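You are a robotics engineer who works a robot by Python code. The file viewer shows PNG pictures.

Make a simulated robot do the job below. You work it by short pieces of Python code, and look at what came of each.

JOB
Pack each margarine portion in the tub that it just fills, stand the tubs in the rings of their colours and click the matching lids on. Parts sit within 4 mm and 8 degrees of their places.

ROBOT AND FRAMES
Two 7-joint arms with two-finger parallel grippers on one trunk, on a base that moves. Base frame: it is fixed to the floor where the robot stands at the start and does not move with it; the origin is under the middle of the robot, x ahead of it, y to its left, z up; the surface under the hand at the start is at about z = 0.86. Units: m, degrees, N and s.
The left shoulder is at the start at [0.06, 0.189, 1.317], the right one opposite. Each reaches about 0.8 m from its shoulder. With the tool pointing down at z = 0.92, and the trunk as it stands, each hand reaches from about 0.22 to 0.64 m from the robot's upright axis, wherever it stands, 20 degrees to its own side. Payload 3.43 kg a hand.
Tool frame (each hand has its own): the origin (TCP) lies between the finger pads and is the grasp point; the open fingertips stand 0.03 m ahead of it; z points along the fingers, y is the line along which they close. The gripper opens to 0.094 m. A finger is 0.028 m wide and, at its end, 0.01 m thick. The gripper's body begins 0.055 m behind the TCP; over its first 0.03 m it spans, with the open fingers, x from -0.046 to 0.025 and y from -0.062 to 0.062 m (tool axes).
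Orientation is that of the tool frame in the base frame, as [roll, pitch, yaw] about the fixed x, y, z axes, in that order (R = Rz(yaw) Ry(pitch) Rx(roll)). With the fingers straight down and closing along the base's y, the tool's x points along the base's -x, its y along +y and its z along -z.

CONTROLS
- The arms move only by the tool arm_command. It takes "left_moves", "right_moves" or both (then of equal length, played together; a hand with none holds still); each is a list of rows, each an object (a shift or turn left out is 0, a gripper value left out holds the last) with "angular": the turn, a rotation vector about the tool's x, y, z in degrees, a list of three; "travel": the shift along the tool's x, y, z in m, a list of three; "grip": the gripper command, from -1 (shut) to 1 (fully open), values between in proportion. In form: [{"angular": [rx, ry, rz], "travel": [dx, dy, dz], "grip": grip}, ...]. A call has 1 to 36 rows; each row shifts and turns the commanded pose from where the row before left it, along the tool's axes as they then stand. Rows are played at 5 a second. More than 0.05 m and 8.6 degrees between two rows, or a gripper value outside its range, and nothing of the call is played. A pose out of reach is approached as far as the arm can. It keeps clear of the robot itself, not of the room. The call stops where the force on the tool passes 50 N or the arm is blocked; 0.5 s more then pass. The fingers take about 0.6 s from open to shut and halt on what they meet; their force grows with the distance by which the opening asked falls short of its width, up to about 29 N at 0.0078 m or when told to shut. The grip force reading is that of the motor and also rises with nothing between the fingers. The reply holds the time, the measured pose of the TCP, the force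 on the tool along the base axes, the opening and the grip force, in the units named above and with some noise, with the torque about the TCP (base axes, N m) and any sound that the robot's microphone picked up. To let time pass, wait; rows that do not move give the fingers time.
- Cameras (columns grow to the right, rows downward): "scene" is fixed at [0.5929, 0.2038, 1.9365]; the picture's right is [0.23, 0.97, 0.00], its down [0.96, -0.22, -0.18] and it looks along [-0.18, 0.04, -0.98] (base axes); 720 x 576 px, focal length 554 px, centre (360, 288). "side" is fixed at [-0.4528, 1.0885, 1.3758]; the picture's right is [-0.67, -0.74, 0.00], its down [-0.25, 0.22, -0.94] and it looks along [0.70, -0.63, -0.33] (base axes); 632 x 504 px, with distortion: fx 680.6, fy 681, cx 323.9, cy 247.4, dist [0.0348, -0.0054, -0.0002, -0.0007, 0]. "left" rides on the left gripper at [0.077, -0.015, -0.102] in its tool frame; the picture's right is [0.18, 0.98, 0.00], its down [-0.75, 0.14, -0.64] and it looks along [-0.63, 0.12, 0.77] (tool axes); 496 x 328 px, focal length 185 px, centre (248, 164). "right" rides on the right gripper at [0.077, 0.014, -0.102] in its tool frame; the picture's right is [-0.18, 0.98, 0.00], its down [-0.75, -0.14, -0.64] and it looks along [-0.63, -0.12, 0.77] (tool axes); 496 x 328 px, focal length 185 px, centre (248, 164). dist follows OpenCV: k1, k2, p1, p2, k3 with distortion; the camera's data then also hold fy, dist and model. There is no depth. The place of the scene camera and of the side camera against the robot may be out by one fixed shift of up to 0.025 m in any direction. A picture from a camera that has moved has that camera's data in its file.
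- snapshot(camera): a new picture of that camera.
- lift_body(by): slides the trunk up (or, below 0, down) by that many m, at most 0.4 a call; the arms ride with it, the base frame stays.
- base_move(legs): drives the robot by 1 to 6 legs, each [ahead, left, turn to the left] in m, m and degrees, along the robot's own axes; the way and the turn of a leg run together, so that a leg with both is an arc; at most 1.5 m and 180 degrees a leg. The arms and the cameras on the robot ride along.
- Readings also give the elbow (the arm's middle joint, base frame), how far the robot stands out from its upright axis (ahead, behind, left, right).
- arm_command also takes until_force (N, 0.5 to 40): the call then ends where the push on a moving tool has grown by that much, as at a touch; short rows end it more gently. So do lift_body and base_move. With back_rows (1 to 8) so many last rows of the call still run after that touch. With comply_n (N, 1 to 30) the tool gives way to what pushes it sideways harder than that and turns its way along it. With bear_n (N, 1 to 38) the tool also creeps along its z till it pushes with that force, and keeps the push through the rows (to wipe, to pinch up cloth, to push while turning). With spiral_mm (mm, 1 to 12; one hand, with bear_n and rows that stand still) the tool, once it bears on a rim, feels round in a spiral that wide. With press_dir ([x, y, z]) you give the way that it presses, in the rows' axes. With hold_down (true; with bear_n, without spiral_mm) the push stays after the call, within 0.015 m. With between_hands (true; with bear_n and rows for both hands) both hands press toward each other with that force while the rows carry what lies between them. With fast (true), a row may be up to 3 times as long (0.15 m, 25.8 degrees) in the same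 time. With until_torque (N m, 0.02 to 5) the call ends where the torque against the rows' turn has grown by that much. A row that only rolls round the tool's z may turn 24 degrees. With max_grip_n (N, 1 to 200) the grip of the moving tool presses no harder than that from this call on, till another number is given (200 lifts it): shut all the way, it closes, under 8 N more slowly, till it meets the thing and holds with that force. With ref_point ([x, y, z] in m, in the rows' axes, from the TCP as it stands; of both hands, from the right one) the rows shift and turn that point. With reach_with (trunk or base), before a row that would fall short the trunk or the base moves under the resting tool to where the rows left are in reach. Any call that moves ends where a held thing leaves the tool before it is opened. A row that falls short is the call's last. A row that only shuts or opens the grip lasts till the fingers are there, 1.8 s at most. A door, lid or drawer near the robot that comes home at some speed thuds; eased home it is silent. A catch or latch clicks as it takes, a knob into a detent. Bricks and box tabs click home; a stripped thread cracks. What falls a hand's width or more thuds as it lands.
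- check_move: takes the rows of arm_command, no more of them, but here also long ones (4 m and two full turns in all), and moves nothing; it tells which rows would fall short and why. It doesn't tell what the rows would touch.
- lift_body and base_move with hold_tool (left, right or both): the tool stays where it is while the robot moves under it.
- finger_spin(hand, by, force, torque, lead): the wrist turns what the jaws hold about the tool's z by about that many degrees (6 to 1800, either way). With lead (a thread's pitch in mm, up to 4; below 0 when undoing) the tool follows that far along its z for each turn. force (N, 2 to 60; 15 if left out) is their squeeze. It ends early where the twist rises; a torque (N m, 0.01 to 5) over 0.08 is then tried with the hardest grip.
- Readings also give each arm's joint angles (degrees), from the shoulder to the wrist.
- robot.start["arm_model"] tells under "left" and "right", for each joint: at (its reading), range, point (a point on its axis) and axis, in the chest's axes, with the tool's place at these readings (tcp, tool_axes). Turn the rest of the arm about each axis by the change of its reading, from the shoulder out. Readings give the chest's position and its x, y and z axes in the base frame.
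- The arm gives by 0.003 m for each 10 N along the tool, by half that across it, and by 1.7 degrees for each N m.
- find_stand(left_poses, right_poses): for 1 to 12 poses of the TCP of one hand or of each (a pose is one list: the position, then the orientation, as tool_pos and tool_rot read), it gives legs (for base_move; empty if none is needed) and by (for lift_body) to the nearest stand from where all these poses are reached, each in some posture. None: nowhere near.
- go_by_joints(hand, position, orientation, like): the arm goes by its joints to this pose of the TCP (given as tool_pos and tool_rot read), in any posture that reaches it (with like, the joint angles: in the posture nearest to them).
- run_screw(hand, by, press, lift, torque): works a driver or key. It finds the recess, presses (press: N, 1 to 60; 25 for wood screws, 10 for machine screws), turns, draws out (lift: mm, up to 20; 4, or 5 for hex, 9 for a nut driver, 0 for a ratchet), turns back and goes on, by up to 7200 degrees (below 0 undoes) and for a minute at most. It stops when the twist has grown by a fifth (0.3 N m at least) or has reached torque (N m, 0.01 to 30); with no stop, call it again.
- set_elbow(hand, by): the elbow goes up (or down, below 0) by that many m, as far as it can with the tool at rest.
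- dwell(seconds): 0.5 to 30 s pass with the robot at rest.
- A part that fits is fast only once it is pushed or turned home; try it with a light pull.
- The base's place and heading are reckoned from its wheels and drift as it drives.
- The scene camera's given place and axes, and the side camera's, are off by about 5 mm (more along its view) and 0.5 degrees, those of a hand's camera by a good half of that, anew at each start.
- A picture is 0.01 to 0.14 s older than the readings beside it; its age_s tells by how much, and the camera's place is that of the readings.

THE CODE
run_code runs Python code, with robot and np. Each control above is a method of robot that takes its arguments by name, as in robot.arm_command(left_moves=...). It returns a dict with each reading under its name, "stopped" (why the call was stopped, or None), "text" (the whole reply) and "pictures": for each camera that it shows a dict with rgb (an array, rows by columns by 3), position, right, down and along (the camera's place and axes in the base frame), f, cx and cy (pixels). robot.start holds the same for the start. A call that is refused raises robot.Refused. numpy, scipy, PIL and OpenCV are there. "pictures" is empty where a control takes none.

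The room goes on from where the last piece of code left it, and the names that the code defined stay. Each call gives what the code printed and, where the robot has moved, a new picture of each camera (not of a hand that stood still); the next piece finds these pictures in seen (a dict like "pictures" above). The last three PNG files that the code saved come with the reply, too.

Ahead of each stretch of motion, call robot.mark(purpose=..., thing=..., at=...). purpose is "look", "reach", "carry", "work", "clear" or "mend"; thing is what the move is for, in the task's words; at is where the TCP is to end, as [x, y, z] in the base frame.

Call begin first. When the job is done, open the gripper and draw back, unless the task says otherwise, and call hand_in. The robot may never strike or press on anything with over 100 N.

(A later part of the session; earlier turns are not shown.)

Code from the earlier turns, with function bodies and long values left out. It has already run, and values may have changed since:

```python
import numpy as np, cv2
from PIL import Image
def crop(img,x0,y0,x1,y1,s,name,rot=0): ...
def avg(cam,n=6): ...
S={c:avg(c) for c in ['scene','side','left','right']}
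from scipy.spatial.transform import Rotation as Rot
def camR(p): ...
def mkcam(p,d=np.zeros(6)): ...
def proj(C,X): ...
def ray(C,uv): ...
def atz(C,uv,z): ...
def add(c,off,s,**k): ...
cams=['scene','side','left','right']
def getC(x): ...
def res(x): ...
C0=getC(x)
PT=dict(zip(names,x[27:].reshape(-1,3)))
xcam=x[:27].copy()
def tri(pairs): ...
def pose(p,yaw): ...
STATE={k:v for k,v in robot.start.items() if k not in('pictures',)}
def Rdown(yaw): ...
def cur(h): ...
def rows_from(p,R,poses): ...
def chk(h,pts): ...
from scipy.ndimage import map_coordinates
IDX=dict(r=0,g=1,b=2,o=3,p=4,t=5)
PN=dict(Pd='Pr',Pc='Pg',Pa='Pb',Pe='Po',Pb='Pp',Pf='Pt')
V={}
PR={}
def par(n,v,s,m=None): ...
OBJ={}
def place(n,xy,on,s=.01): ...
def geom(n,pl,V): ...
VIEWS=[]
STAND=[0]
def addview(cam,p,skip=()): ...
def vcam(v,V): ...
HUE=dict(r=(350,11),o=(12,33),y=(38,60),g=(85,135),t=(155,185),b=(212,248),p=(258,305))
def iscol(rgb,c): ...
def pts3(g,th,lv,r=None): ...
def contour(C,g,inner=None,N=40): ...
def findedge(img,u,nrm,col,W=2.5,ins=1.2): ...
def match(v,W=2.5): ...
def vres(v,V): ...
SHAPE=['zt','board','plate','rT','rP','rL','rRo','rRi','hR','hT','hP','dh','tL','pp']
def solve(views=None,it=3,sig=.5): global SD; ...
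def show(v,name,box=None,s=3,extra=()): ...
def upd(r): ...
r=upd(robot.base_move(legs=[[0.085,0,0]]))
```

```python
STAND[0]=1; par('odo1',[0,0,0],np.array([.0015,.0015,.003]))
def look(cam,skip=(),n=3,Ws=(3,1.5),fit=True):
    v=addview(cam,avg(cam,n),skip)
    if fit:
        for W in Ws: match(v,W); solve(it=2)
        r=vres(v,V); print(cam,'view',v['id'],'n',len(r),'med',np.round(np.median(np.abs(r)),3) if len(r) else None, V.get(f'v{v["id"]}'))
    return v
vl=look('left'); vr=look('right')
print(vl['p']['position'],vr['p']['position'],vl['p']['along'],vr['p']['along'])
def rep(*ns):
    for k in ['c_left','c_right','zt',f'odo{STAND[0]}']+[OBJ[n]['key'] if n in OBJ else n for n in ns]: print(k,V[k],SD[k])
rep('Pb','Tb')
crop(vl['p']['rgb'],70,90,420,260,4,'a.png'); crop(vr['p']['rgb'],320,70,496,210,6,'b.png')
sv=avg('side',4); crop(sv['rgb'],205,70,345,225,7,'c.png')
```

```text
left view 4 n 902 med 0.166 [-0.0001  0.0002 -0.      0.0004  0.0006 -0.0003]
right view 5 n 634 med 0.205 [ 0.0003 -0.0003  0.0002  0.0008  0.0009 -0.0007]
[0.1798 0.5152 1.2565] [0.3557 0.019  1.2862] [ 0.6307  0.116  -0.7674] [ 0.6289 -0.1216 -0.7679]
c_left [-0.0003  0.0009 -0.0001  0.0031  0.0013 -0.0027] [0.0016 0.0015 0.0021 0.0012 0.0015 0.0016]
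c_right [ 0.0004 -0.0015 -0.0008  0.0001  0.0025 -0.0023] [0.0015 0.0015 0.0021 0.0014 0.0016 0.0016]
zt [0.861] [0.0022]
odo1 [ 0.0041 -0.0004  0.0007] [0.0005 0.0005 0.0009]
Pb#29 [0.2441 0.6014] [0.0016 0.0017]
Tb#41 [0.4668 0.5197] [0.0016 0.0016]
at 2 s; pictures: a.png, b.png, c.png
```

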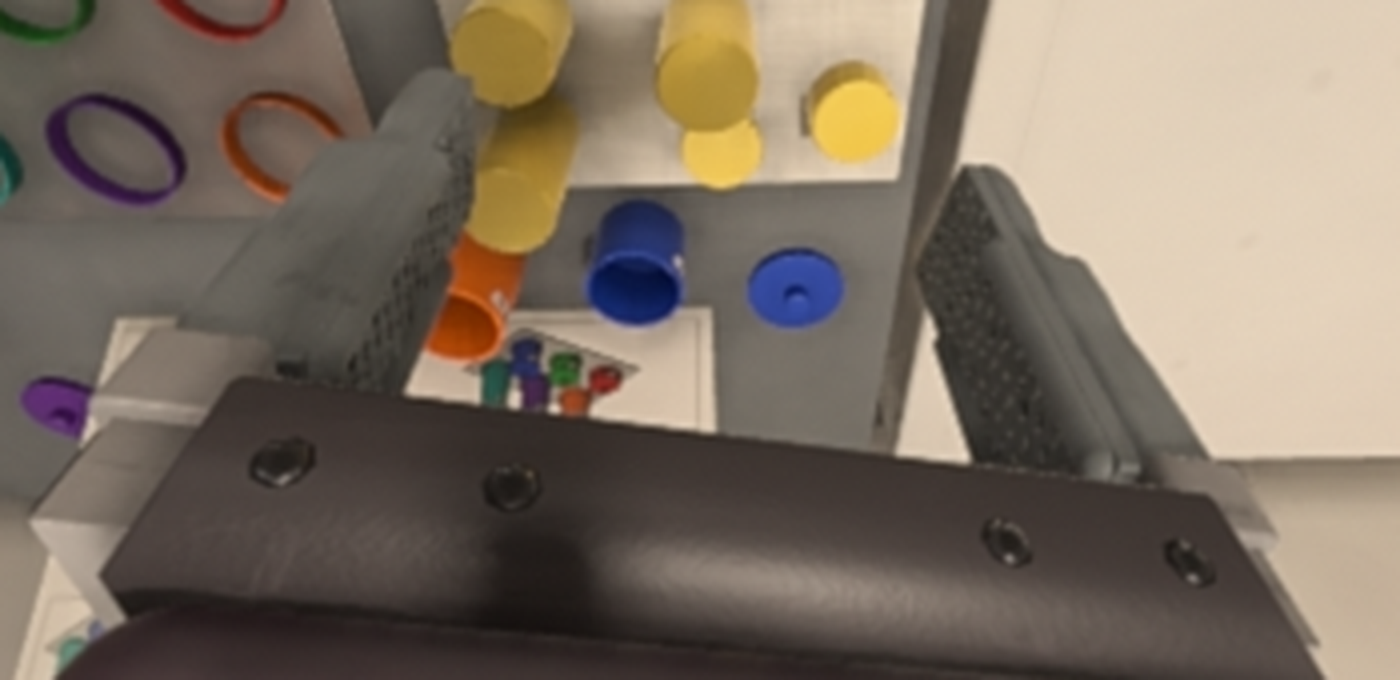

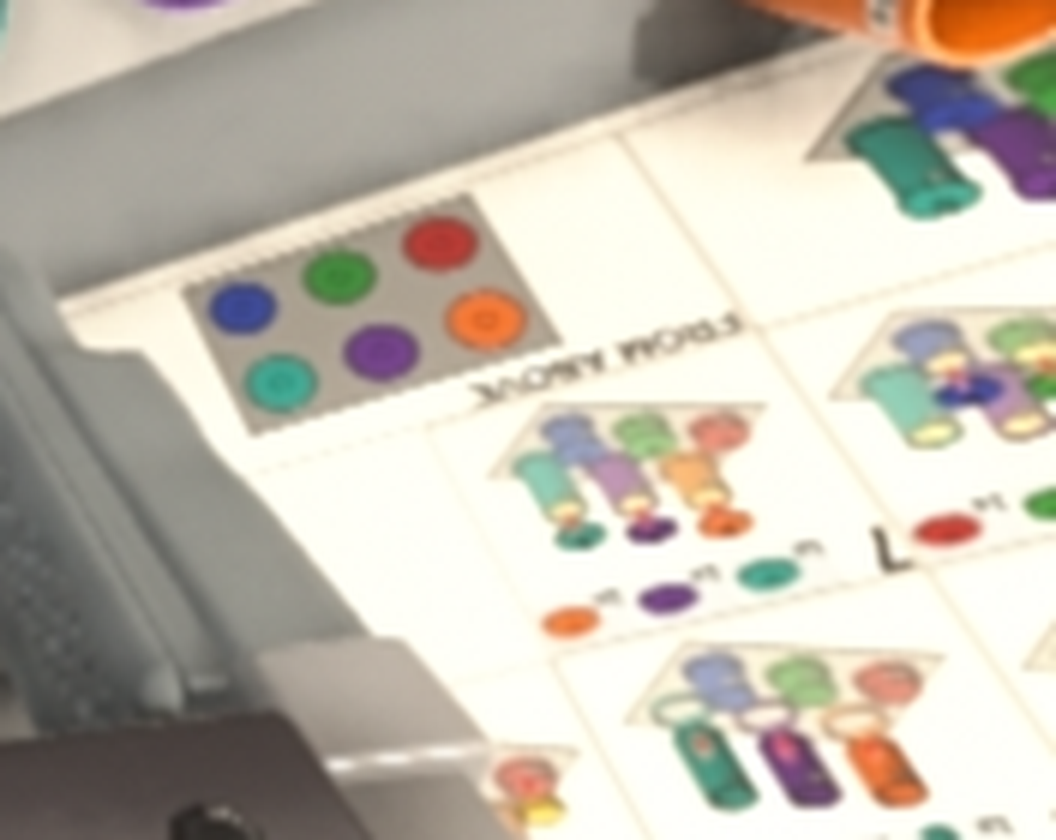

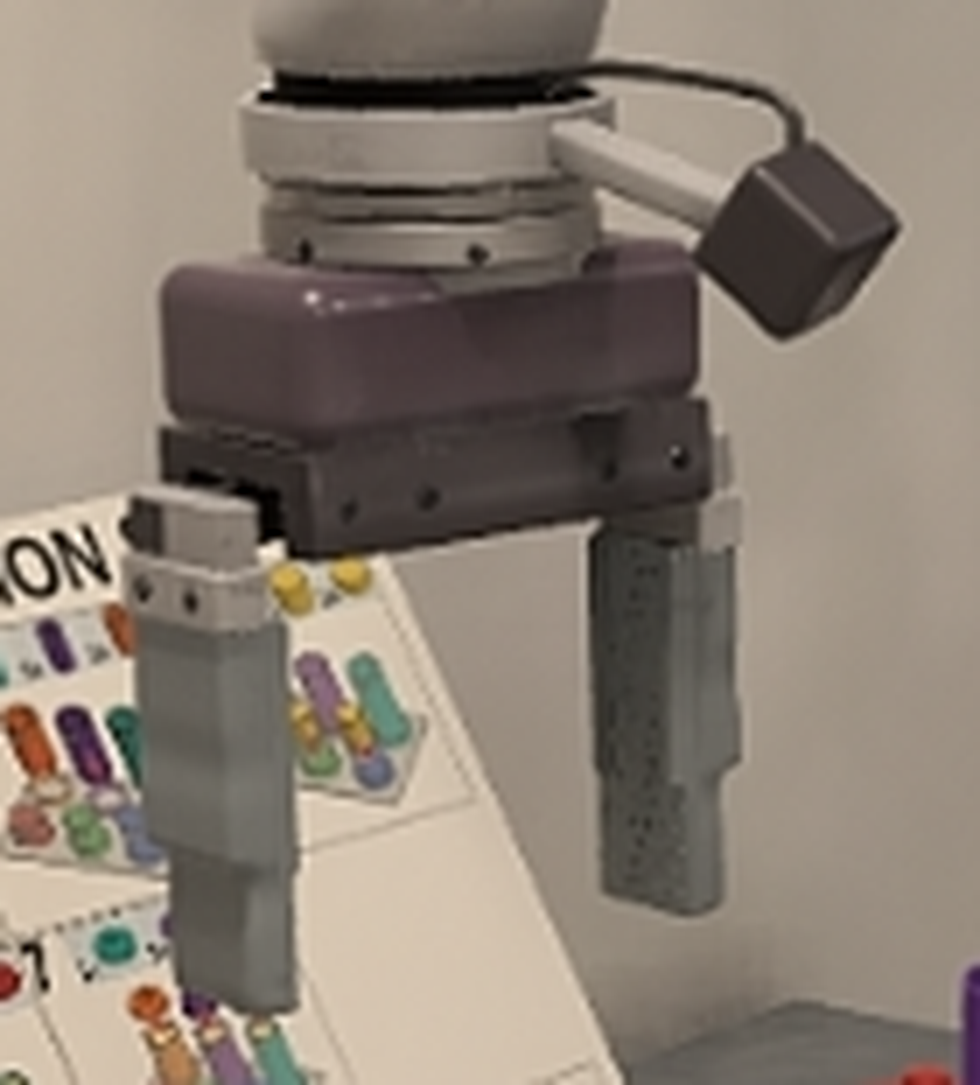

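```python
VS=np.r_[[.0008]*3,[np.radians(.1)]*3]
for k in V:
    if k[0]=='v': PR[k]=(np.zeros(6),VS)
PR['odo1']=(np.zeros(3),np.array([.003,.003,.005]))
def addview(cam,p,skip=()):
    v=dict(cam=cam,p=p,objs={n:dict(o) for n,o in OBJ.items() if n not in skip},id=len(VIEWS),stand=STAND[0],m=[],R0=camR(p),state=dict(STATE))
    if cam in('left','right'): par(f'v{v["id"]}',np.zeros(6),VS)
    VIEWS.append(v); return v
for i in (2,3): VIEWS[i]['state']={k:v for k,v in robot.start.items() if k!='pictures'}
for i in (4,5): VIEWS[i]['state']=dict(STATE)
solve(); rep('Pb','Tb')
MP=dict(left=np.array([.077,-.0146,-.102]),right=np.array([.077,.0144,-.102]))
def mount(h):
    Rs=[];ps=[]
    for v in VIEWS:
        if v['cam']==h:
            Rt=Rot.from_euler('xyz',v['state'][h+'_tool_rot'],degrees=True); Rs.append((Rt.inv()*Rot.from_matrix(v['R0'])).as_quat()); ps.append(Rt.inv().apply(v['p']['position']-np.array(v['state'][h+'_tool_pos'])))
    return Rot.from_quat(Rs).mean(),np.array(ps)
def odo(s=None):
    s=STAND[0] if s is None else s
    o=V[f'odo{s}'] if s>0 else np.zeros(3); return Rot.from_rotvec([0,0,o[2]]),np.r_[o[:2],0]
def toolpose(v):
    h=v['cam']; d=V[f'v{v["id"]}']; Rc=Rot.from_matrix(v['R0'])*Rot.from_rotvec(d[3:]); c=v['p']['position']+v['R0']@d[:3]
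    Rt=Rc*mount(h)[0].inv(); p=c-Rt.apply(MP[h]); Z,t=odo(v['stand']); return Z.apply(p)+t,Z*Rt
def readpose(h):
    p,R=cur(h); Z,t=odo(); return Z.apply(p)+t,Z*R
def tobase(p):
    Z,t=odo(); return [round(float(a),4) for a in Z.inv().apply(np.array(p[:3])-t)]
EST={'left':toolpose(vl),'right':toolpose(vr)}; GRIP={'left':1.,'right':1.}
def G(w): return float(np.clip(w/.094*2-1,-1,1))
def path(p0,pts,rad=.05):
    P_=[np.array(p0,float)]+[np.array(q,float) for q in pts]; out=[P_[0]]
    for i in range(1,len(P_)-1):
        a,b,c=P_[i-1],P_[i],P_[i+1]; la,lc=np.linalg.norm(a-b),np.linalg.norm(c-b)
        rr=rad[i-1] if np.ndim(rad) else rad
        ra=min(rr,la*(.9 if i==1 else .5)); rc=min(rr,lc*(.9 if i==len(P_)-2 else .5))
        A=b+(a-b)/la*ra; C=b+(c-b)/lc*rc
        for t in np.linspace(0,1,15): out.append((1-t)**2*A+2*t*(1-t)*b+t*t*C)
    out.append(P_[-1]); out=np.array(out); s=np.r_[0,np.cumsum(np.linalg.norm(np.diff(out,axis=0),axis=1))]
    return out,s
def plan(h,pts,yaw=None,w=None,v=.22,acc=.45,rad=.05,n=None,turn=(0,1),gspan=(0,.8),R1=None):
    p0,R0=EST[h]; R1=R1 if R1 is not None else (R0 if yaw is None else Rdown(yaw))
    X,s=path(p0,pts,rad); L=max(s[-1],1e-6); rv=(R0.inv()*R1).as_rotvec()
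    vv=min(v,np.sqrt(L*acc)); ta=vv/acc; T=L/vv+ta; N=n or max(2,int(np.ceil(T*5)))
    while True:
        t=np.arange(1,N+1)/N*T
        d=np.where(t<ta,.5*acc*t*t,np.where(t>T-ta,L-.5*acc*(T-t)**2,.5*acc*ta*ta+vv*(t-ta)))
        f=np.clip((d/L-turn[0])/(turn[1]-turn[0]),0,1)
        if np.degrees(np.linalg.norm(rv))*np.diff(np.r_[0,f]).max()<8.3: break
        N+=1
    poses=[]
    for i in range(N):
        g=None
        if w is not None: g=GRIP[h]+(G(w)-GRIP[h])*float(np.clip((d[i]/L-gspan[0])/(gspan[1]-gspan[0]),0,1))
        poses.append((np.array([np.interp(d[i],s,X[:,k]) for k in range(3)]),R0*Rot.from_rotvec(rv*f[i]),g))
    return poses
def brief(r,hs):
    print('t',r.get('t'),'stopped:',r['stopped'],'trunk',r.get('trunk travel left (down, up)'),{k:v for k,v in r.items() if k not in robot.start and k!='pictures'})
    for h in hs: print(' ',h,'pos',readpose(h)[0],'cmd',EST[h][0],'rot',r[h+'_tool_rot'],'F',r[h+'_ft_force'],'T',r[h+'_wrist_torque'],'w',r[h+'_width'],'gf',r[h+'_grasp_force'])
def run(plans,check=True,**kw):
    a={h+'_moves':rows_from(*EST[h],ps) for h,ps in plans.items()}
    n=max(len(x) for x in a.values())
    for x in a.values(): x+=[dict(travel=[0,0,0]) for _ in range(n-len(x))]
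    if check:
        t=robot.check_move(**a)['text']
        if 'every row is in reach' not in t: print('NOT RUN:',t); raise RuntimeError('out of reach')
    r=upd(robot.arm_command(**a,**kw))
    for h,ps in plans.items():
        EST[h]=(ps[-1][0],ps[-1][1]) if not (r['stopped'] or 'bear_n' in kw) else readpose(h)
        gs=[q[2] for q in ps if q[2] is not None]
        if gs: GRIP[h]=gs[-1]
    brief(r,plans); return r
def XY(n): return V[OBJ[n]['key']].copy()
def TOP(n): g=geom(n,OBJ[n],V); return g[1]+g[2]
print(EST['left'][0],EST['right'][0],TOP('Pb'))
tg=[*XY('Pb'),TOP('Pb')+.03+.02]
robot.mark(purpose='reach',thing='margarine portion for the blue tub',at=tobase(tg))
pr_=plan('right',[[.45,-.2,1.17],[.42,-.42,1.10]],yaw=10,rad=.12)
pl_=plan('left',[[*XY('Pb'),1.03],tg],yaw=30,w=.066,rad=.06,n=len(pr_))
r=run({'left':pl_,'right':pr_})
print(r['pictures'].keys())
```

```text
c_left [-0.      0.0007 -0.0002  0.003   0.0012 -0.0024] [0.0016 0.0015 0.0022 0.0015 0.0017 0.0018]
c_right [ 0.0002 -0.0013 -0.0008  0.0004  0.0021 -0.0024] [0.0015 0.0015 0.0021 0.0017 0.0018 0.0018]
zt [0.8606] [0.0022]
odo1 [ 0.0042 -0.0004  0.0012] [0.0009 0.0009 0.0015]
Pb#29 [0.2439 0.6018] [0.0016 0.0017]
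Tb#41 [0.4669 0.52  ] [0.0016 0.0016]
[0.2606 0.5289 1.1546] [0.4367 0.0051 1.1836] 0.9149835068491828
t 5.3 stopped: None trunk [-0.889, 0.101] {"left joints allow a turn about the tool's z of": [120.0, -220.0], "right joints allow a turn about the tool's z of": [220.0, -120.0]}
  left pos [0.2433 0.6007 0.9692] cmd [0.2439 0.6018 0.965 ] rot [-179.8, 0.0, -150.1] F [-0.1, 0.3, 0.3] T [-0.01, 0.0, 0.04] w 0.0667 gf 0.1
  right pos [ 0.4203 -0.4215  1.1   ] cmd [ 0.42 -0.42  1.1 ] rot [-180.0, 0.0, -170.2] F [1.1, -0.2, -0.6] T [0.0, 0.0, 0.02] w 0.0939 gf 0.0
dict_keys([])
at 5 s; pictures: scene, right, left, side
```

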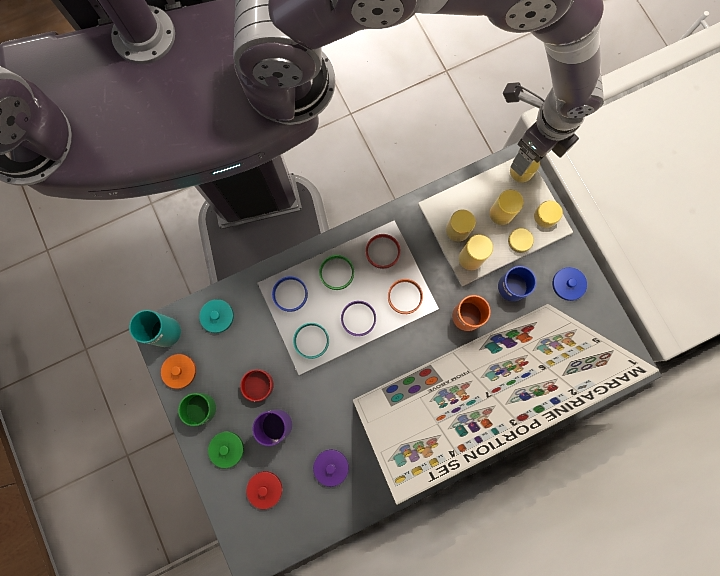

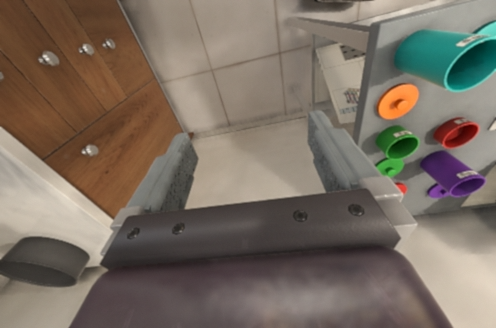

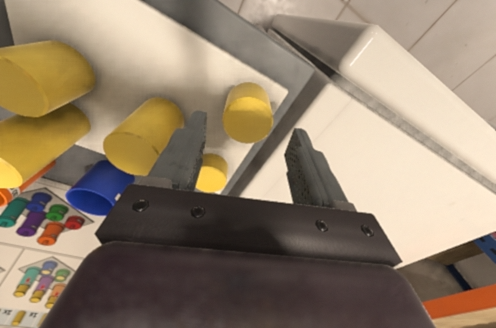

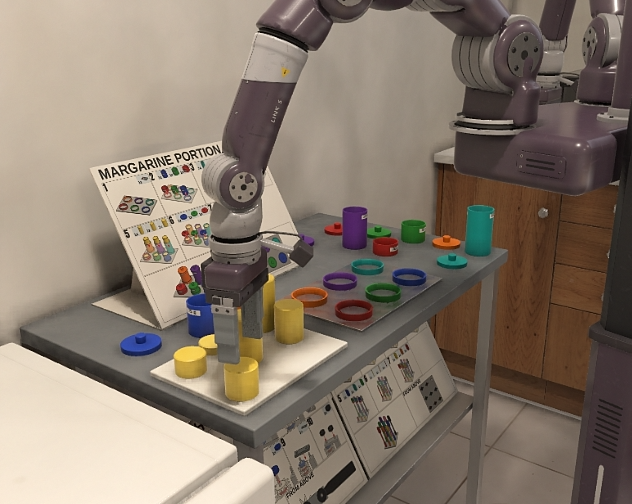

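```python
vl=look('left',Ws=(4,2,1.5)); vr=look('right',Ws=(4,2,1.5))
rep('Pb','Tb','rP','hP','dh','board','bias_left')
print(toolpose(vl)[0],toolpose(vl)[1].as_euler('xyz',degrees=True),mount('left')[1],mount('right')[1])
def tips(p,R,w,hx=.011):
    X=[]
    for sy in(-1,1):
        for t in np.linspace(-1,1,7): X+= [[hx*t,sy*w/2,.03],[hx*t,sy*(w/2+.01),.03],[hx,sy*(w/2+.005+.005*t),.03],[-hx,sy*(w/2+.005+.005*t),.03]]
        for z in np.linspace(-.05,.03,17): X+=[[hx,sy*w/2,z],[-hx,sy*w/2,z]]
    return p+R.apply(X)
T_=tips(*toolpose(vl),STATE['left_width'])
show(vl,'a.png',(90,60,380,220),5,extra=[T_])
vs=dict(cam='side',p=avg('side',3),objs=OBJ,id=-1,stand=0,m=[]); vs['R0']=camR(vs['p'])
show(vs,'b.png',(190,290,300,410),9,extra=[T_])
```

```text
left view 6 n 235 med 0.261 [-0.0002 -0.0005  0.0006  0.0014 -0.0008  0.001 ]
right view 7 n 270 med 0.194 [-0.0003 -0.0001 -0.0008  0.0005 -0.0009 -0.0001]
c_left [-0.001   0.0003  0.      0.003   0.0021 -0.0035] [0.0013 0.0014 0.0019 0.0013 0.0014 0.0015]
c_right [ 0.0013 -0.0012 -0.0012 -0.0001  0.0026 -0.0041] [0.0014 0.0014 0.0019 0.0014 0.0014 0.0015]
zt [0.8617] [0.002]
odo1 [ 0.0034 -0.0003 -0.0001] [0.0008 0.0008 0.0012]
Pb#29 [0.2433 0.6007] [0.0014 0.0013]
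Tb#41 [0.4656 0.5194] [0.0014 0.0013]
rP [0.0232] [0.0001]
hP [0.0134] [0.0002]
dh [0.0152] [0.]
board [0.0104] [0.0002]
bias_left [-0.1594] [0.0343]
[0.2413 0.6009 0.969 ] [-179.7873   -0.0486 -150.1503] [[ 0.0754 -0.0157 -0.1015]
 [ 0.0767 -0.0138 -0.099 ]
 [ 0.0784 -0.0131 -0.1026]] [[ 0.0769  0.0141 -0.1016]
 [ 0.0766  0.0144 -0.1021]
 [ 0.0762  0.0151 -0.102 ]]
at 5 s; pictures: a.png, b.png
```

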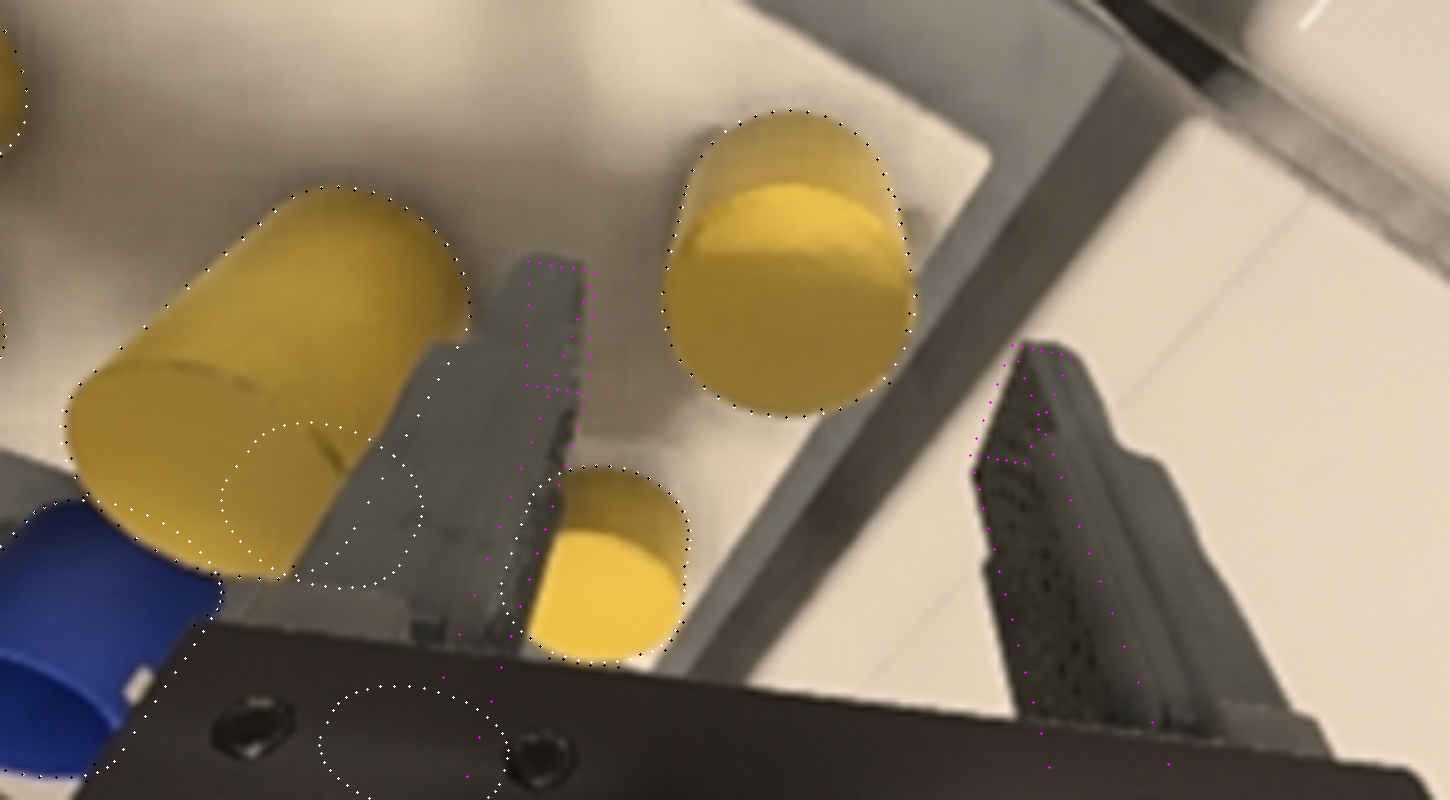

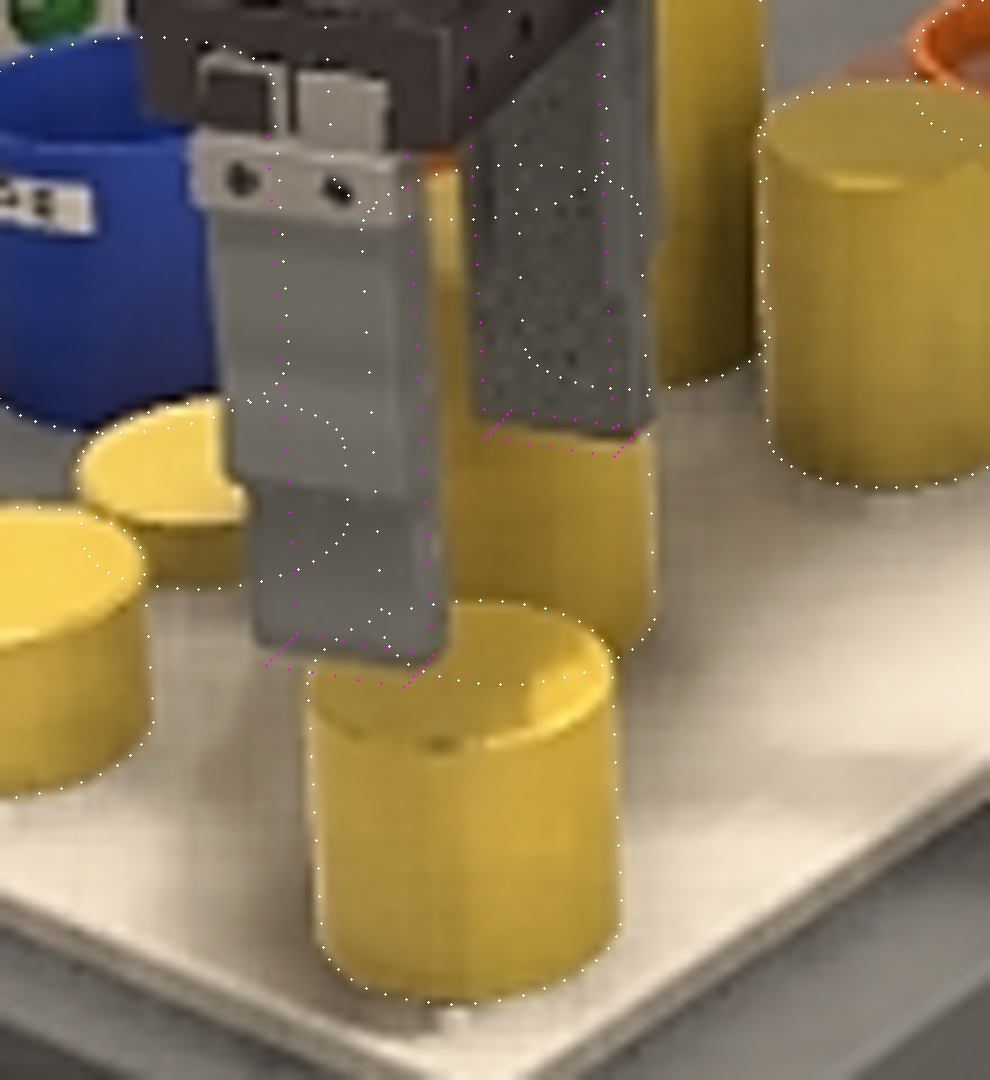

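```python
par('hx',.0125,.0015); par('gap',0,.001)
EXTRA=[]
def solve(views=None,it=3,sig=.5):
    views=VIEWS if views is None else views
    keys=list(V); off=dict(zip(keys,np.cumsum([0]+[len(V[k]) for k in keys]))); N=sum(len(V[k]) for k in keys)
    for _ in range(it):
        Hs=np.diag(np.concatenate([1/PR[k][1]**2 for k in keys])); b=np.concatenate([(V[k]-PR[k][0])/PR[k][1]**2 for k in keys])
        terms=[((lambda v=v: vres(v,V)),SHAPE+['c_'+v['cam'],'bias_'+v['cam'],'shift',f'v{v["id"]}',f'odo{v["stand"]}']+sorted({m['pl']['key'] for m in v['m']}|{m['pl']['on'] for m in v['m']}),True) for v in views]+[(f,ks,False) for f,ks in EXTRA]
        for f,ks,rob in terms:
            r=f()
            if len(r)==0: continue
            J=[];ix=[]
            for k in dict.fromkeys(ks):
                if k not in V: continue
                for i in range(len(V[k])):
                    V[k][i]+=1e-6; J.append((f()-r)/1e-6); V[k][i]-=1e-6; ix.append(off[k]+i)
            J=np.array(J).T; w=1/(1+(r/.45)**2)/sig**2 if rob else np.ones(len(r))
            Hs[np.ix_(ix,ix)]+=J.T@(J*w[:,None]); b[ix]+=J.T@(w*r)
        d=-np.linalg.solve(Hs,b)
        for k in keys: V[k]+=d[off[k]:off[k]+len(V[k])]
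    sd=np.sqrt(np.diag(np.linalg.inv(Hs))); global SD; SD={k:sd[off[k]:off[k]+len(V[k])] for k in keys}
def tipobs(hv,cv,items):
    w=hv['state'][hv['cam']+'_width']
    def f():
        p,R=toolpose(hv); C=vcam(cv,V); out=[]
        for sx,sy,t,uv,s in items:
            out+=list((proj(C,p+R.apply([sx*V['hx'][0],sy*(w/2+V['gap'][0]+t),.0297]))-uv)/np.array(s))
        return np.array(out)
    EXTRA.append((f,['hx','gap','pp','shift','c_'+cv['cam'],f'v{hv["id"]}',f'odo{hv["stand"]}']))
q=lambda a,o,s: np.array(a)/s+np.array(o)
tipobs(vl,vl,[(1,-1,0,q((587,260),(90,60),5),.6),(1,1,0,q((1020,338),(90,60),5),.6),(-1,1,0,q((972,470),(90,60),5),.6)])
tipobs(vl,vs,[(-1,1,.01,q((253,647),(190,290),9),.4),(1,1,0,q((448,650),(190,290),9),.5),(1,1,.01,q((420,674),(190,290),9),(1,.3)),(-1,-1,0,q((481,414),(190,290),9),.4),(1,-1,0,q((628,438),(190,290),9),(1,.3))])
solve(); rep('Pb','Tb','hx','gap'); print([f() for f,k in EXTRA]); print(toolpose(vl)[0],TOP('Pb'))
```

```text
c_left [-0.0007 -0.0006  0.0021  0.0031  0.0024 -0.0035] [0.0004 0.0003 0.0005 0.0013 0.0014 0.0014]
c_right [ 0.0016 -0.0021  0.0008 -0.0002  0.0026 -0.0042] [0.0012 0.001  0.001  0.0014 0.0014 0.0015]
zt [0.8594] [0.0007]
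odo1 [ 0.0034 -0.0004 -0.0002] [0.0008 0.0008 0.0012]
Pb#29 [0.2438 0.6011] [0.0008 0.0007]
Tb#41 [0.4663 0.5198] [0.0009 0.0008]
hx [0.0132] [0.0002]
gap [0.0007] [0.0002]
[array([-0.6541,  0.5198,  0.9108,  0.2295, -0.4353,  0.2723]), array([ 0.6863,  0.3508,  0.2449, -1.6843, -0.0084,  0.1729, -0.4988,  1.0185,  0.5845,  0.7997])]
[0.2416 0.6006 0.9691] 0.9136588350527144
at 5 s; pictures: none, as the robot has not moved
```

```python
TIP=.0297
def hold(ps,g,n=1): return ps+[(ps[-1][0],ps[-1][1],g)]*n
EST['left']=toolpose(vl); EST['right']=toolpose(vr)
tg=[*XY('Pb'),TOP('Pb')+TIP-.009]
robot.mark(purpose='reach',thing='margarine portion for the blue tub',at=tobase(tg))
r=run({'left':hold(plan('left',[tg],yaw=30,w=.058,acc=.25),-1)},max_grip_n=8)
```

```text
t 7.7 stopped: None trunk [-0.889, 0.101] {"left joints allow a turn about the tool's z of": [120.0, -210.0]}
  left pos [0.2455 0.6004 0.9336] cmd [0.2438 0.6011 0.9344] rot [179.7, 0.2, -150.1] F [-0.2, 0.7, 0.3] T [0.01, -0.02, -0.02] w 0.0462 gf 7.6
at 8 s; pictures: scene, left, side
```

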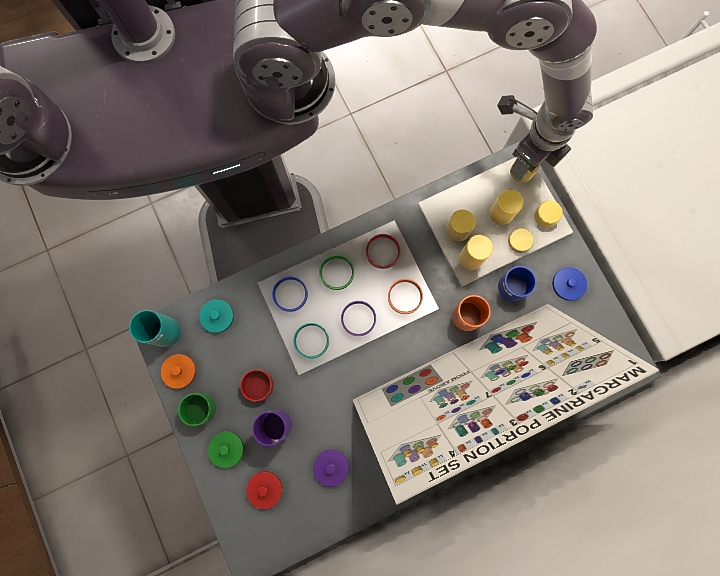

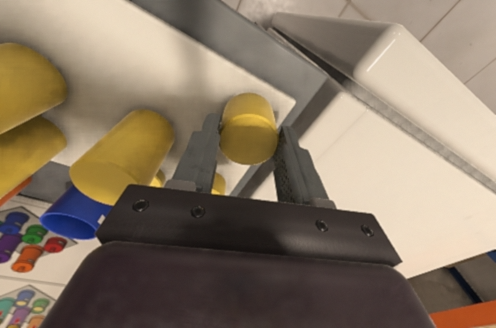

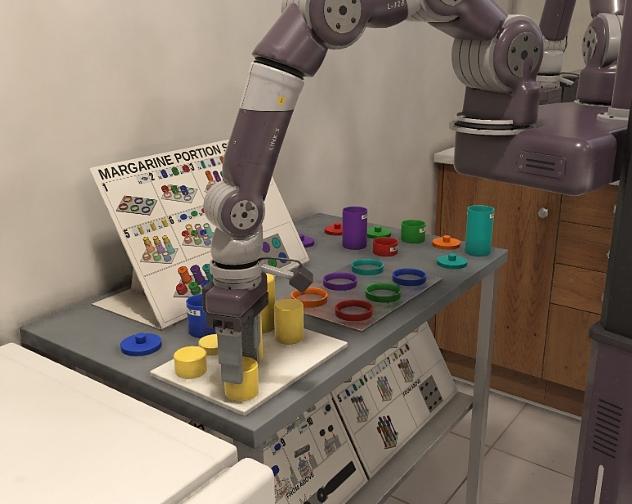

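```python
def pts3(g,th,lv,r=None):
    xy,z0,h,r0=g; r=r0 if r is None else r; c,s=r*np.cos(th),r*np.sin(th)
    if len(xy)>2: return np.stack([xy[0]+c+xy[2]*lv*h,xy[1]+s+xy[3]*lv*h,z0+lv*h-xy[2]*c-xy[3]*s],-1)
    return np.stack([xy[0]+c,xy[1]+s,z0+lv*h],-1)
import inspect
def contour(C,g,inner=None,N=48):
    xy,z0,h,r=g; xy=xy[:2]; d=C['c'][:2]-xy; D=np.linalg.norm(d); a0=np.arctan2(d[1],d[0])
    th=a0+np.linspace(-np.pi,np.pi,N,endpoint=False)
    if inner:
        rr=inner; T=pts3(g,th,np.ones(N),rr); B=pts3(g,th,np.zeros(N),rr)
        def thru(X,z): return C['c']+(X-C['c'])*((z-C['c'][2])/(X[:,2]-C['c'][2]))[:,None]
        kt=np.linalg.norm(thru(T,z0)[:,:2]-xy,axis=1)<rr; kb=np.linalg.norm(thru(B,z0+h)[:,:2]-xy,axis=1)<rr
        lv=np.r_[np.ones(kt.sum()),np.zeros(kb.sum())]; th=np.r_[th[kt],th[kb]]; side=np.zeros(len(th),bool)
    else:
        rr=r; al=np.arccos(r/D) if D>r else -1
        lv=(np.abs(th-a0)>al).astype(float); side=np.zeros(N,bool)
        if al>0:
            Lp=np.linalg.norm(np.diff(proj(C,pts3(g,np.array([a0+al]*2),np.array([0,1.]))),axis=0)); k=int(min(Lp/3,10))
            if k>0:
                l=(np.arange(k)+.5)/k; th=np.r_[th,[a0+al]*k,[a0-al]*k]; lv=np.r_[lv,l,l]; side=np.r_[side,np.ones(2*k,bool)]
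    X=pts3(g,th,lv,rr); u=proj(C,X)
    t=np.where(side[:,None],proj(C,pts3(g,th,lv+.01,rr)),proj(C,pts3(g,th+.01,lv,rr)))-u
    nrm=np.stack([t[:,1],-t[:,0]],1); nrm/=np.linalg.norm(nrm,axis=1)[:,None]+1e-12
    o=proj(C,pts3(g,th,lv,rr+(-.001 if inner else .001)))-u; nrm*=np.sign((o*nrm).sum(1))[:,None]
    front=((X-C['c'])@C['R'][:,2])>.03
    return th[front],lv[front],u[front],nrm[front]
HELD={}
def grabbed(h,n):
    g=geom(n,OBJ[n],V); p,R=EST[h]; HELD[h]=dict(n=n,off=R.inv().apply(np.r_[g[0][:2],g[1]]-p)); del OBJ[n]
def setfree(n,b,sxy=.003,sz=.0012,st=.02):
    k=f'{n}#{len(V)}'; par(k,[b[0],b[1],0,0],np.array([sxy,sxy,st,st])); kz=f'z#{len(V)}'; par(kz,b[2]-V['zt'][0],sz); OBJ[n]=dict(key=k,on=kz)
def BOT(n): g=geom(n,OBJ[n],V); return np.r_[g[0][:2],g[1]]
def boxof(v,X,half):
    u=proj(vcam(v,V),X); H,W=v['p']['rgb'].shape[:2]; x0=int(np.clip(u[0]-half,0,W-2*half)); y0=int(np.clip(u[1]-half,0,H-2*half)); return (x0,y0,x0+2*half,y0+2*half)
def lookheld(h,target,others=('side',)):
    n=HELD[h]['n']; p,R=EST[h]; p=(p+readpose(h)[0])/2; setfree(n,p+R.apply(HELD[h]['off']))
    vv=[addview(c,avg(c,3)) for c in (h,)+tuple(others)]
    for W in (4,2,1.5):
        for v in vv: match(v,W if v['cam']==h else min(W,2.5))
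        solve(it=2)
    EST[h]=toolpose(vv[0]); p,R=EST[h]; o=R.inv().apply(BOT(n)-p)
    print('tool',p,R.as_euler('xyz',degrees=True),'off was',HELD[h]['off'],'now',o,'tilt',np.degrees(XY(n)[2:]),'sd',SD[OBJ[n]['key']])
    HELD[h]['off']=o
    print('held-target mm',(BOT(n)[:2]-XY(target)[:2])*1000,'gap',BOT(n)[2]-TOP(target),[(v['cam'],[(m['n'],len(m['e'])) for m in v['m'] if m['n'] in(n,target)]) for v in vv])
    ims=[]
    for v in vv:
        show(v,'t.png',boxof(v,BOT(n),60 if v['cam']==h else 45),6 if v['cam']==h else 8); ims.append(np.array(Image.open('t.png')))
    import os; os.remove('t.png'); Image.fromarray(np.hstack(ims)).save('a.png')
    return vv
place('Pb',XY('Pb'),'board',.002)
vl=look('left'); EST['left']=toolpose(vl); print(EST['left'][0],XY('Pb'))
grabbed('left','Pb'); print(HELD)
tg=[*XY('Tb'),TOP('Tb')+.008+HELD['left']['off'][2]]
robot.mark(purpose='carry',thing='margarine portion for the blue tub',at=tobase([*XY('Tb'),TOP('Tb')+TIP+.002]))
r=run({'left':plan('left',[[*EST['left'][0][:2],1.035],[*XY('Tb'),1.035],tg],yaw=25,rad=[.05,.035])})
vv=lookheld('left','Tb')
```

```text
left view 8 n 219 med 0.287 [-0.0001 -0.0007 -0.0002  0.0001  0.0001  0.0012]
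[0.2437 0.6009 0.9338] [0.2442 0.6013]
{'left': {'n': 'Pb', 'off': array([-0.0005, -0.0003,  0.0637])}}
t 10.2 stopped: None trunk [-0.889, 0.101] {"left joints allow a turn about the tool's z of": [150.0, -190.0]}
  left pos [0.4673 0.5189 0.9854] cmd [0.4663 0.5199 0.9874] rot [180.0, -0.1, -155.0] F [-0.1, -0.2, 0.1] T [-0.01, 0.03, -0.01] w 0.0462 gf 8.0
tool [0.4669 0.5203 0.9861] [-179.9477   -0.035  -154.7711] off was [-0.0005 -0.0003  0.0637] now [-0.0002  0.0003  0.0638] tilt [0.8013 0.041 ] sd [0.0008 0.0008 0.0078 0.0083]
held-target mm [0.5367 1.0773] gap 0.006845862859304108 [('left', [('Tb', 10), ('Pb', 52)]), ('side', [('Tb', 35), ('Pb', 48)])]
at 10 s; pictures: scene, left, side, a.png
```

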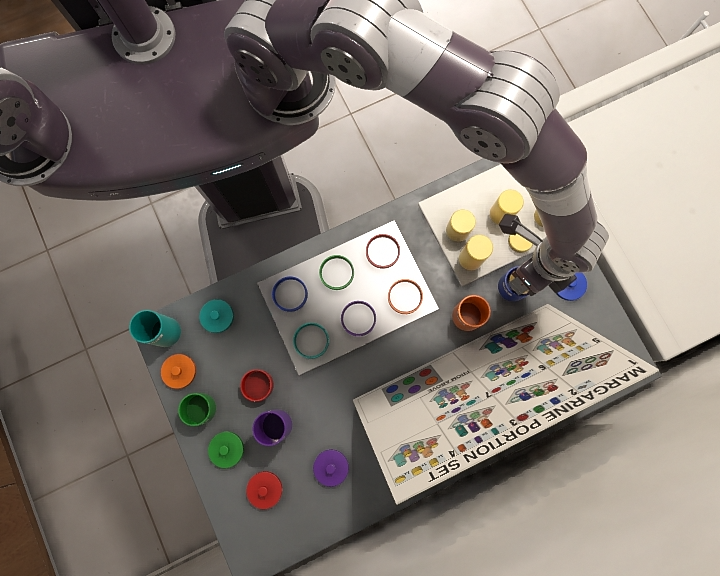

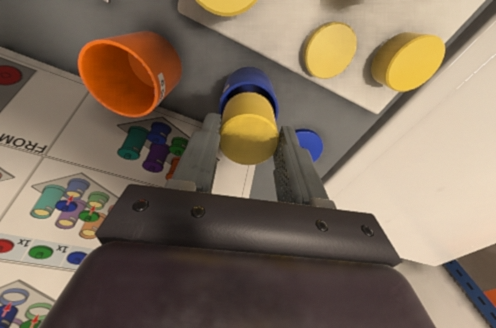

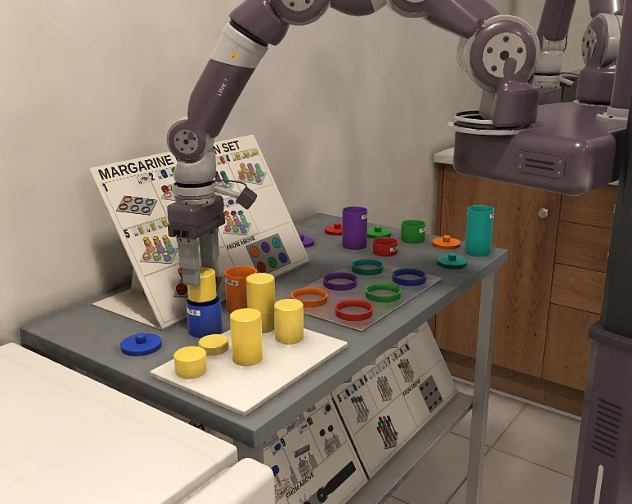

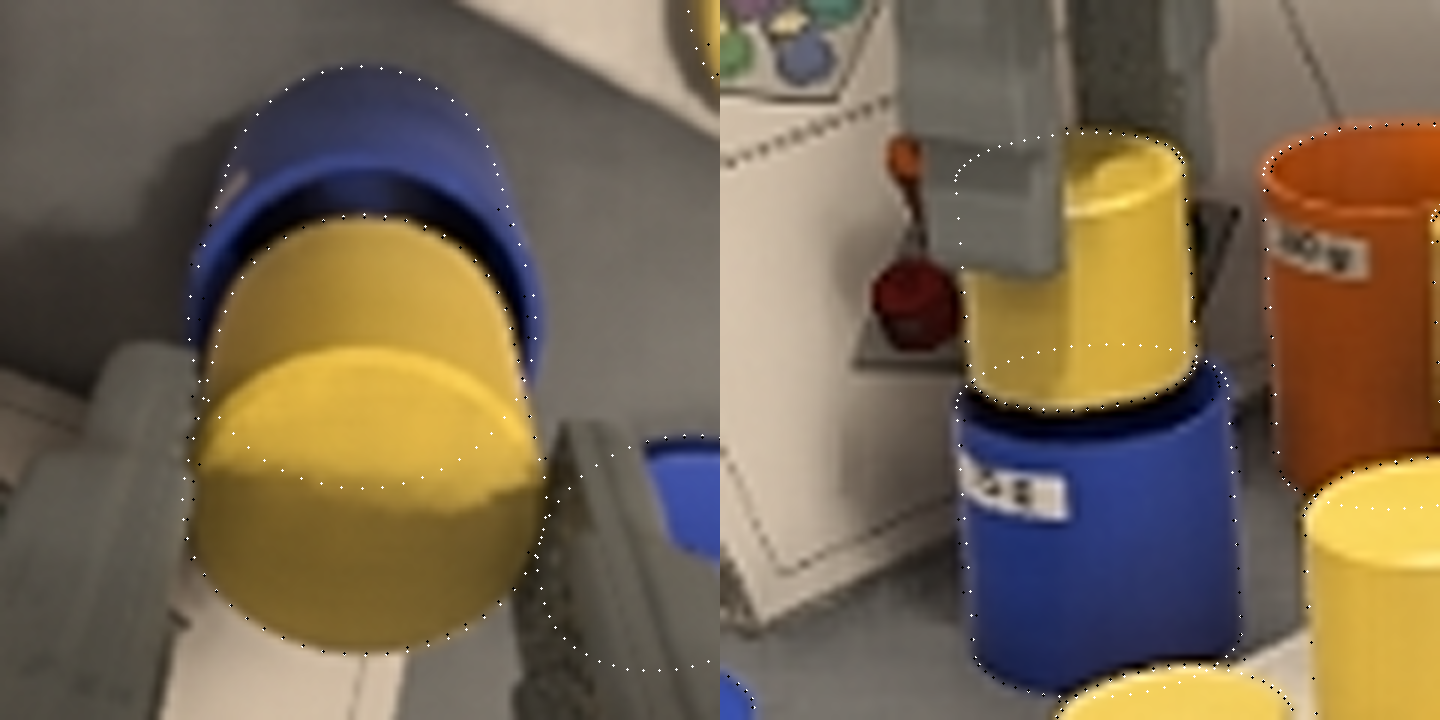

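```python
def findedge(img,u,nrm,col,W=2.5,ins=1.2):
    s=np.arange(-W-3,W+3.01,.25); Q=u[:,None,:]+s[None,:,None]*nrm[:,None,:]-.5
    H,Wd=img.shape[:2]; ok=(Q[...,0].min(1)>0)&(Q[...,0].max(1)<Wd-1)&(Q[...,1].min(1)>0)&(Q[...,1].max(1)<H-1)
    pr=np.stack([map_coordinates(img[...,k],[Q[...,1],Q[...,0]],order=1,mode='nearest') for k in range(3)],-1)
    ic=iscol(pr.reshape(-1,3),col).reshape(pr.shape[:2]); a=int(round(ins*4))
    gr=np.linalg.norm(np.roll(pr,-3,1)-np.roll(pr,3,1),axis=2)
    sc=gr*((np.roll(ic,a,1)|np.roll(ic,a+5,1))&~np.roll(ic,-10,1))*(np.abs(s)<=W)
    j=sc.argmax(1); I=np.arange(len(u)); ok&=sc[I,j]>9
    off=np.zeros(len(u))
    for i in np.where(ok)[0]:
        w=gr[i,j[i]-5:j[i]+6]
        if abs(w.argmax()-5)>2: ok[i]=False; continue
        w=np.clip(w-.55*w.max(),0,None); off[i]=(w*s[j[i]-5:j[i]+6]).sum()/w.sum()
    return ok,u+off[:,None]*nrm
def yawof(h): return (EST[h][1].as_euler('xyz',degrees=True)[2])%360-180
def lower(h,dxy,z,step=.006):
    p,R=EST[h]; R1=Rdown(yawof(h)); a=np.r_[p[:2]+dxy,p[2]-.002]; n=max(1,int(np.ceil((a[2]-z)/step)))
    return [(a,R1,None)]+[(np.r_[a[:2],a[2]+(z-a[2])*(i+1)/n],R1,None) for i in range(n)]
r=run({'left':lower('left',np.array([-.0008,-.0011]),TOP('Tb')+TIP+.0015)},until_force=3)
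```

```text
t 12.9 stopped: stopped in row 8 (left hand): the force on the tool changed by as much as was asked; the commanded pose now lies on the row's line, as far along as the tool got trunk [-0.889, 0.101] {"left joints allow a turn about the tool's z of": [150.0, -190.0], 'stopped in row 8 (left hand)': "the force on the tool changed by as much as was asked; the commanded pose now lies on the row's line, as far along as the tool got"}
  left pos [0.4669 0.5207 0.9473] cmd [0.4669 0.5207 0.9473] rot [179.9, 0.1, -154.9] F [-0.4, 0.6, -0.4] T [0.0, 0.0, -0.01] w 0.0462 gf 8.4
at 13 s; pictures: scene, left, side
```

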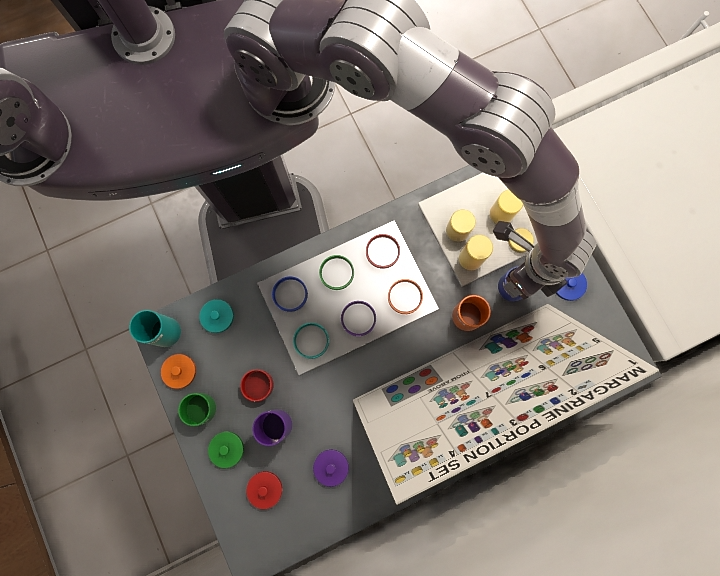

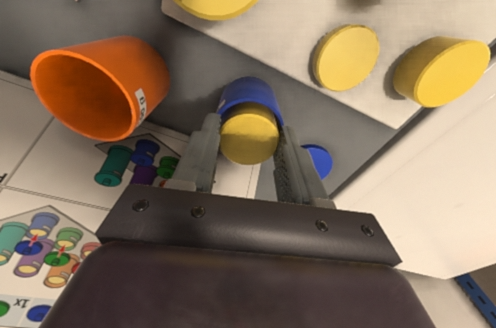

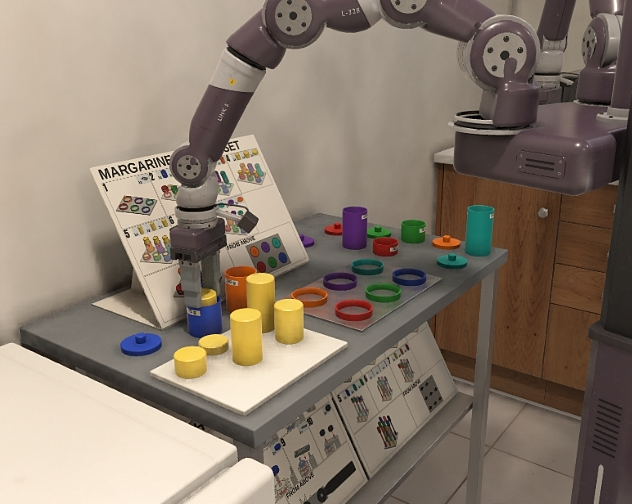

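```python
place('Tb',XY('Tb'),'table',.002)
vv=lookheld('left','Tb'); rep('Tb'); print(TOP('Tb'))
crop(vv[0]['p']['rgb'],0,120,200,328,5,'b.png',rot=180)
```

```text
tool [0.4666 0.5201 0.9467] [ 179.9088    0.0942 -154.9514] off was [-0.0002  0.0003  0.0638] now [ 0.0001 -0.0002  0.0635] tilt [-0.0018  1.6277] sd [0.0008 0.0008 0.0151 0.0131]
held-target mm [ 1.0705 -0.1508] gap -0.03250676929833385 [('left', [('Tb', 14), ('Pb', 32)]), ('side', [('Tb', 36), ('Pb', 16)])]
c_left [-0.0007 -0.0005  0.0015  0.0007  0.0034 -0.0026] [0.0003 0.0003 0.0004 0.0011 0.0011 0.0012]
c_right [ 0.0014 -0.0016  0.0001 -0.0007  0.0018 -0.004 ] [0.0011 0.0009 0.0009 0.0014 0.0013 0.0014]
zt [0.8592] [0.0005]
odo1 [ 0.0031 -0.0009  0.0006] [0.0007 0.0007 0.0011]
Tb#61 [0.4655 0.5201] [0.0007 0.0007]
0.9157489972656658
at 13 s; pictures: a.png, b.png
```

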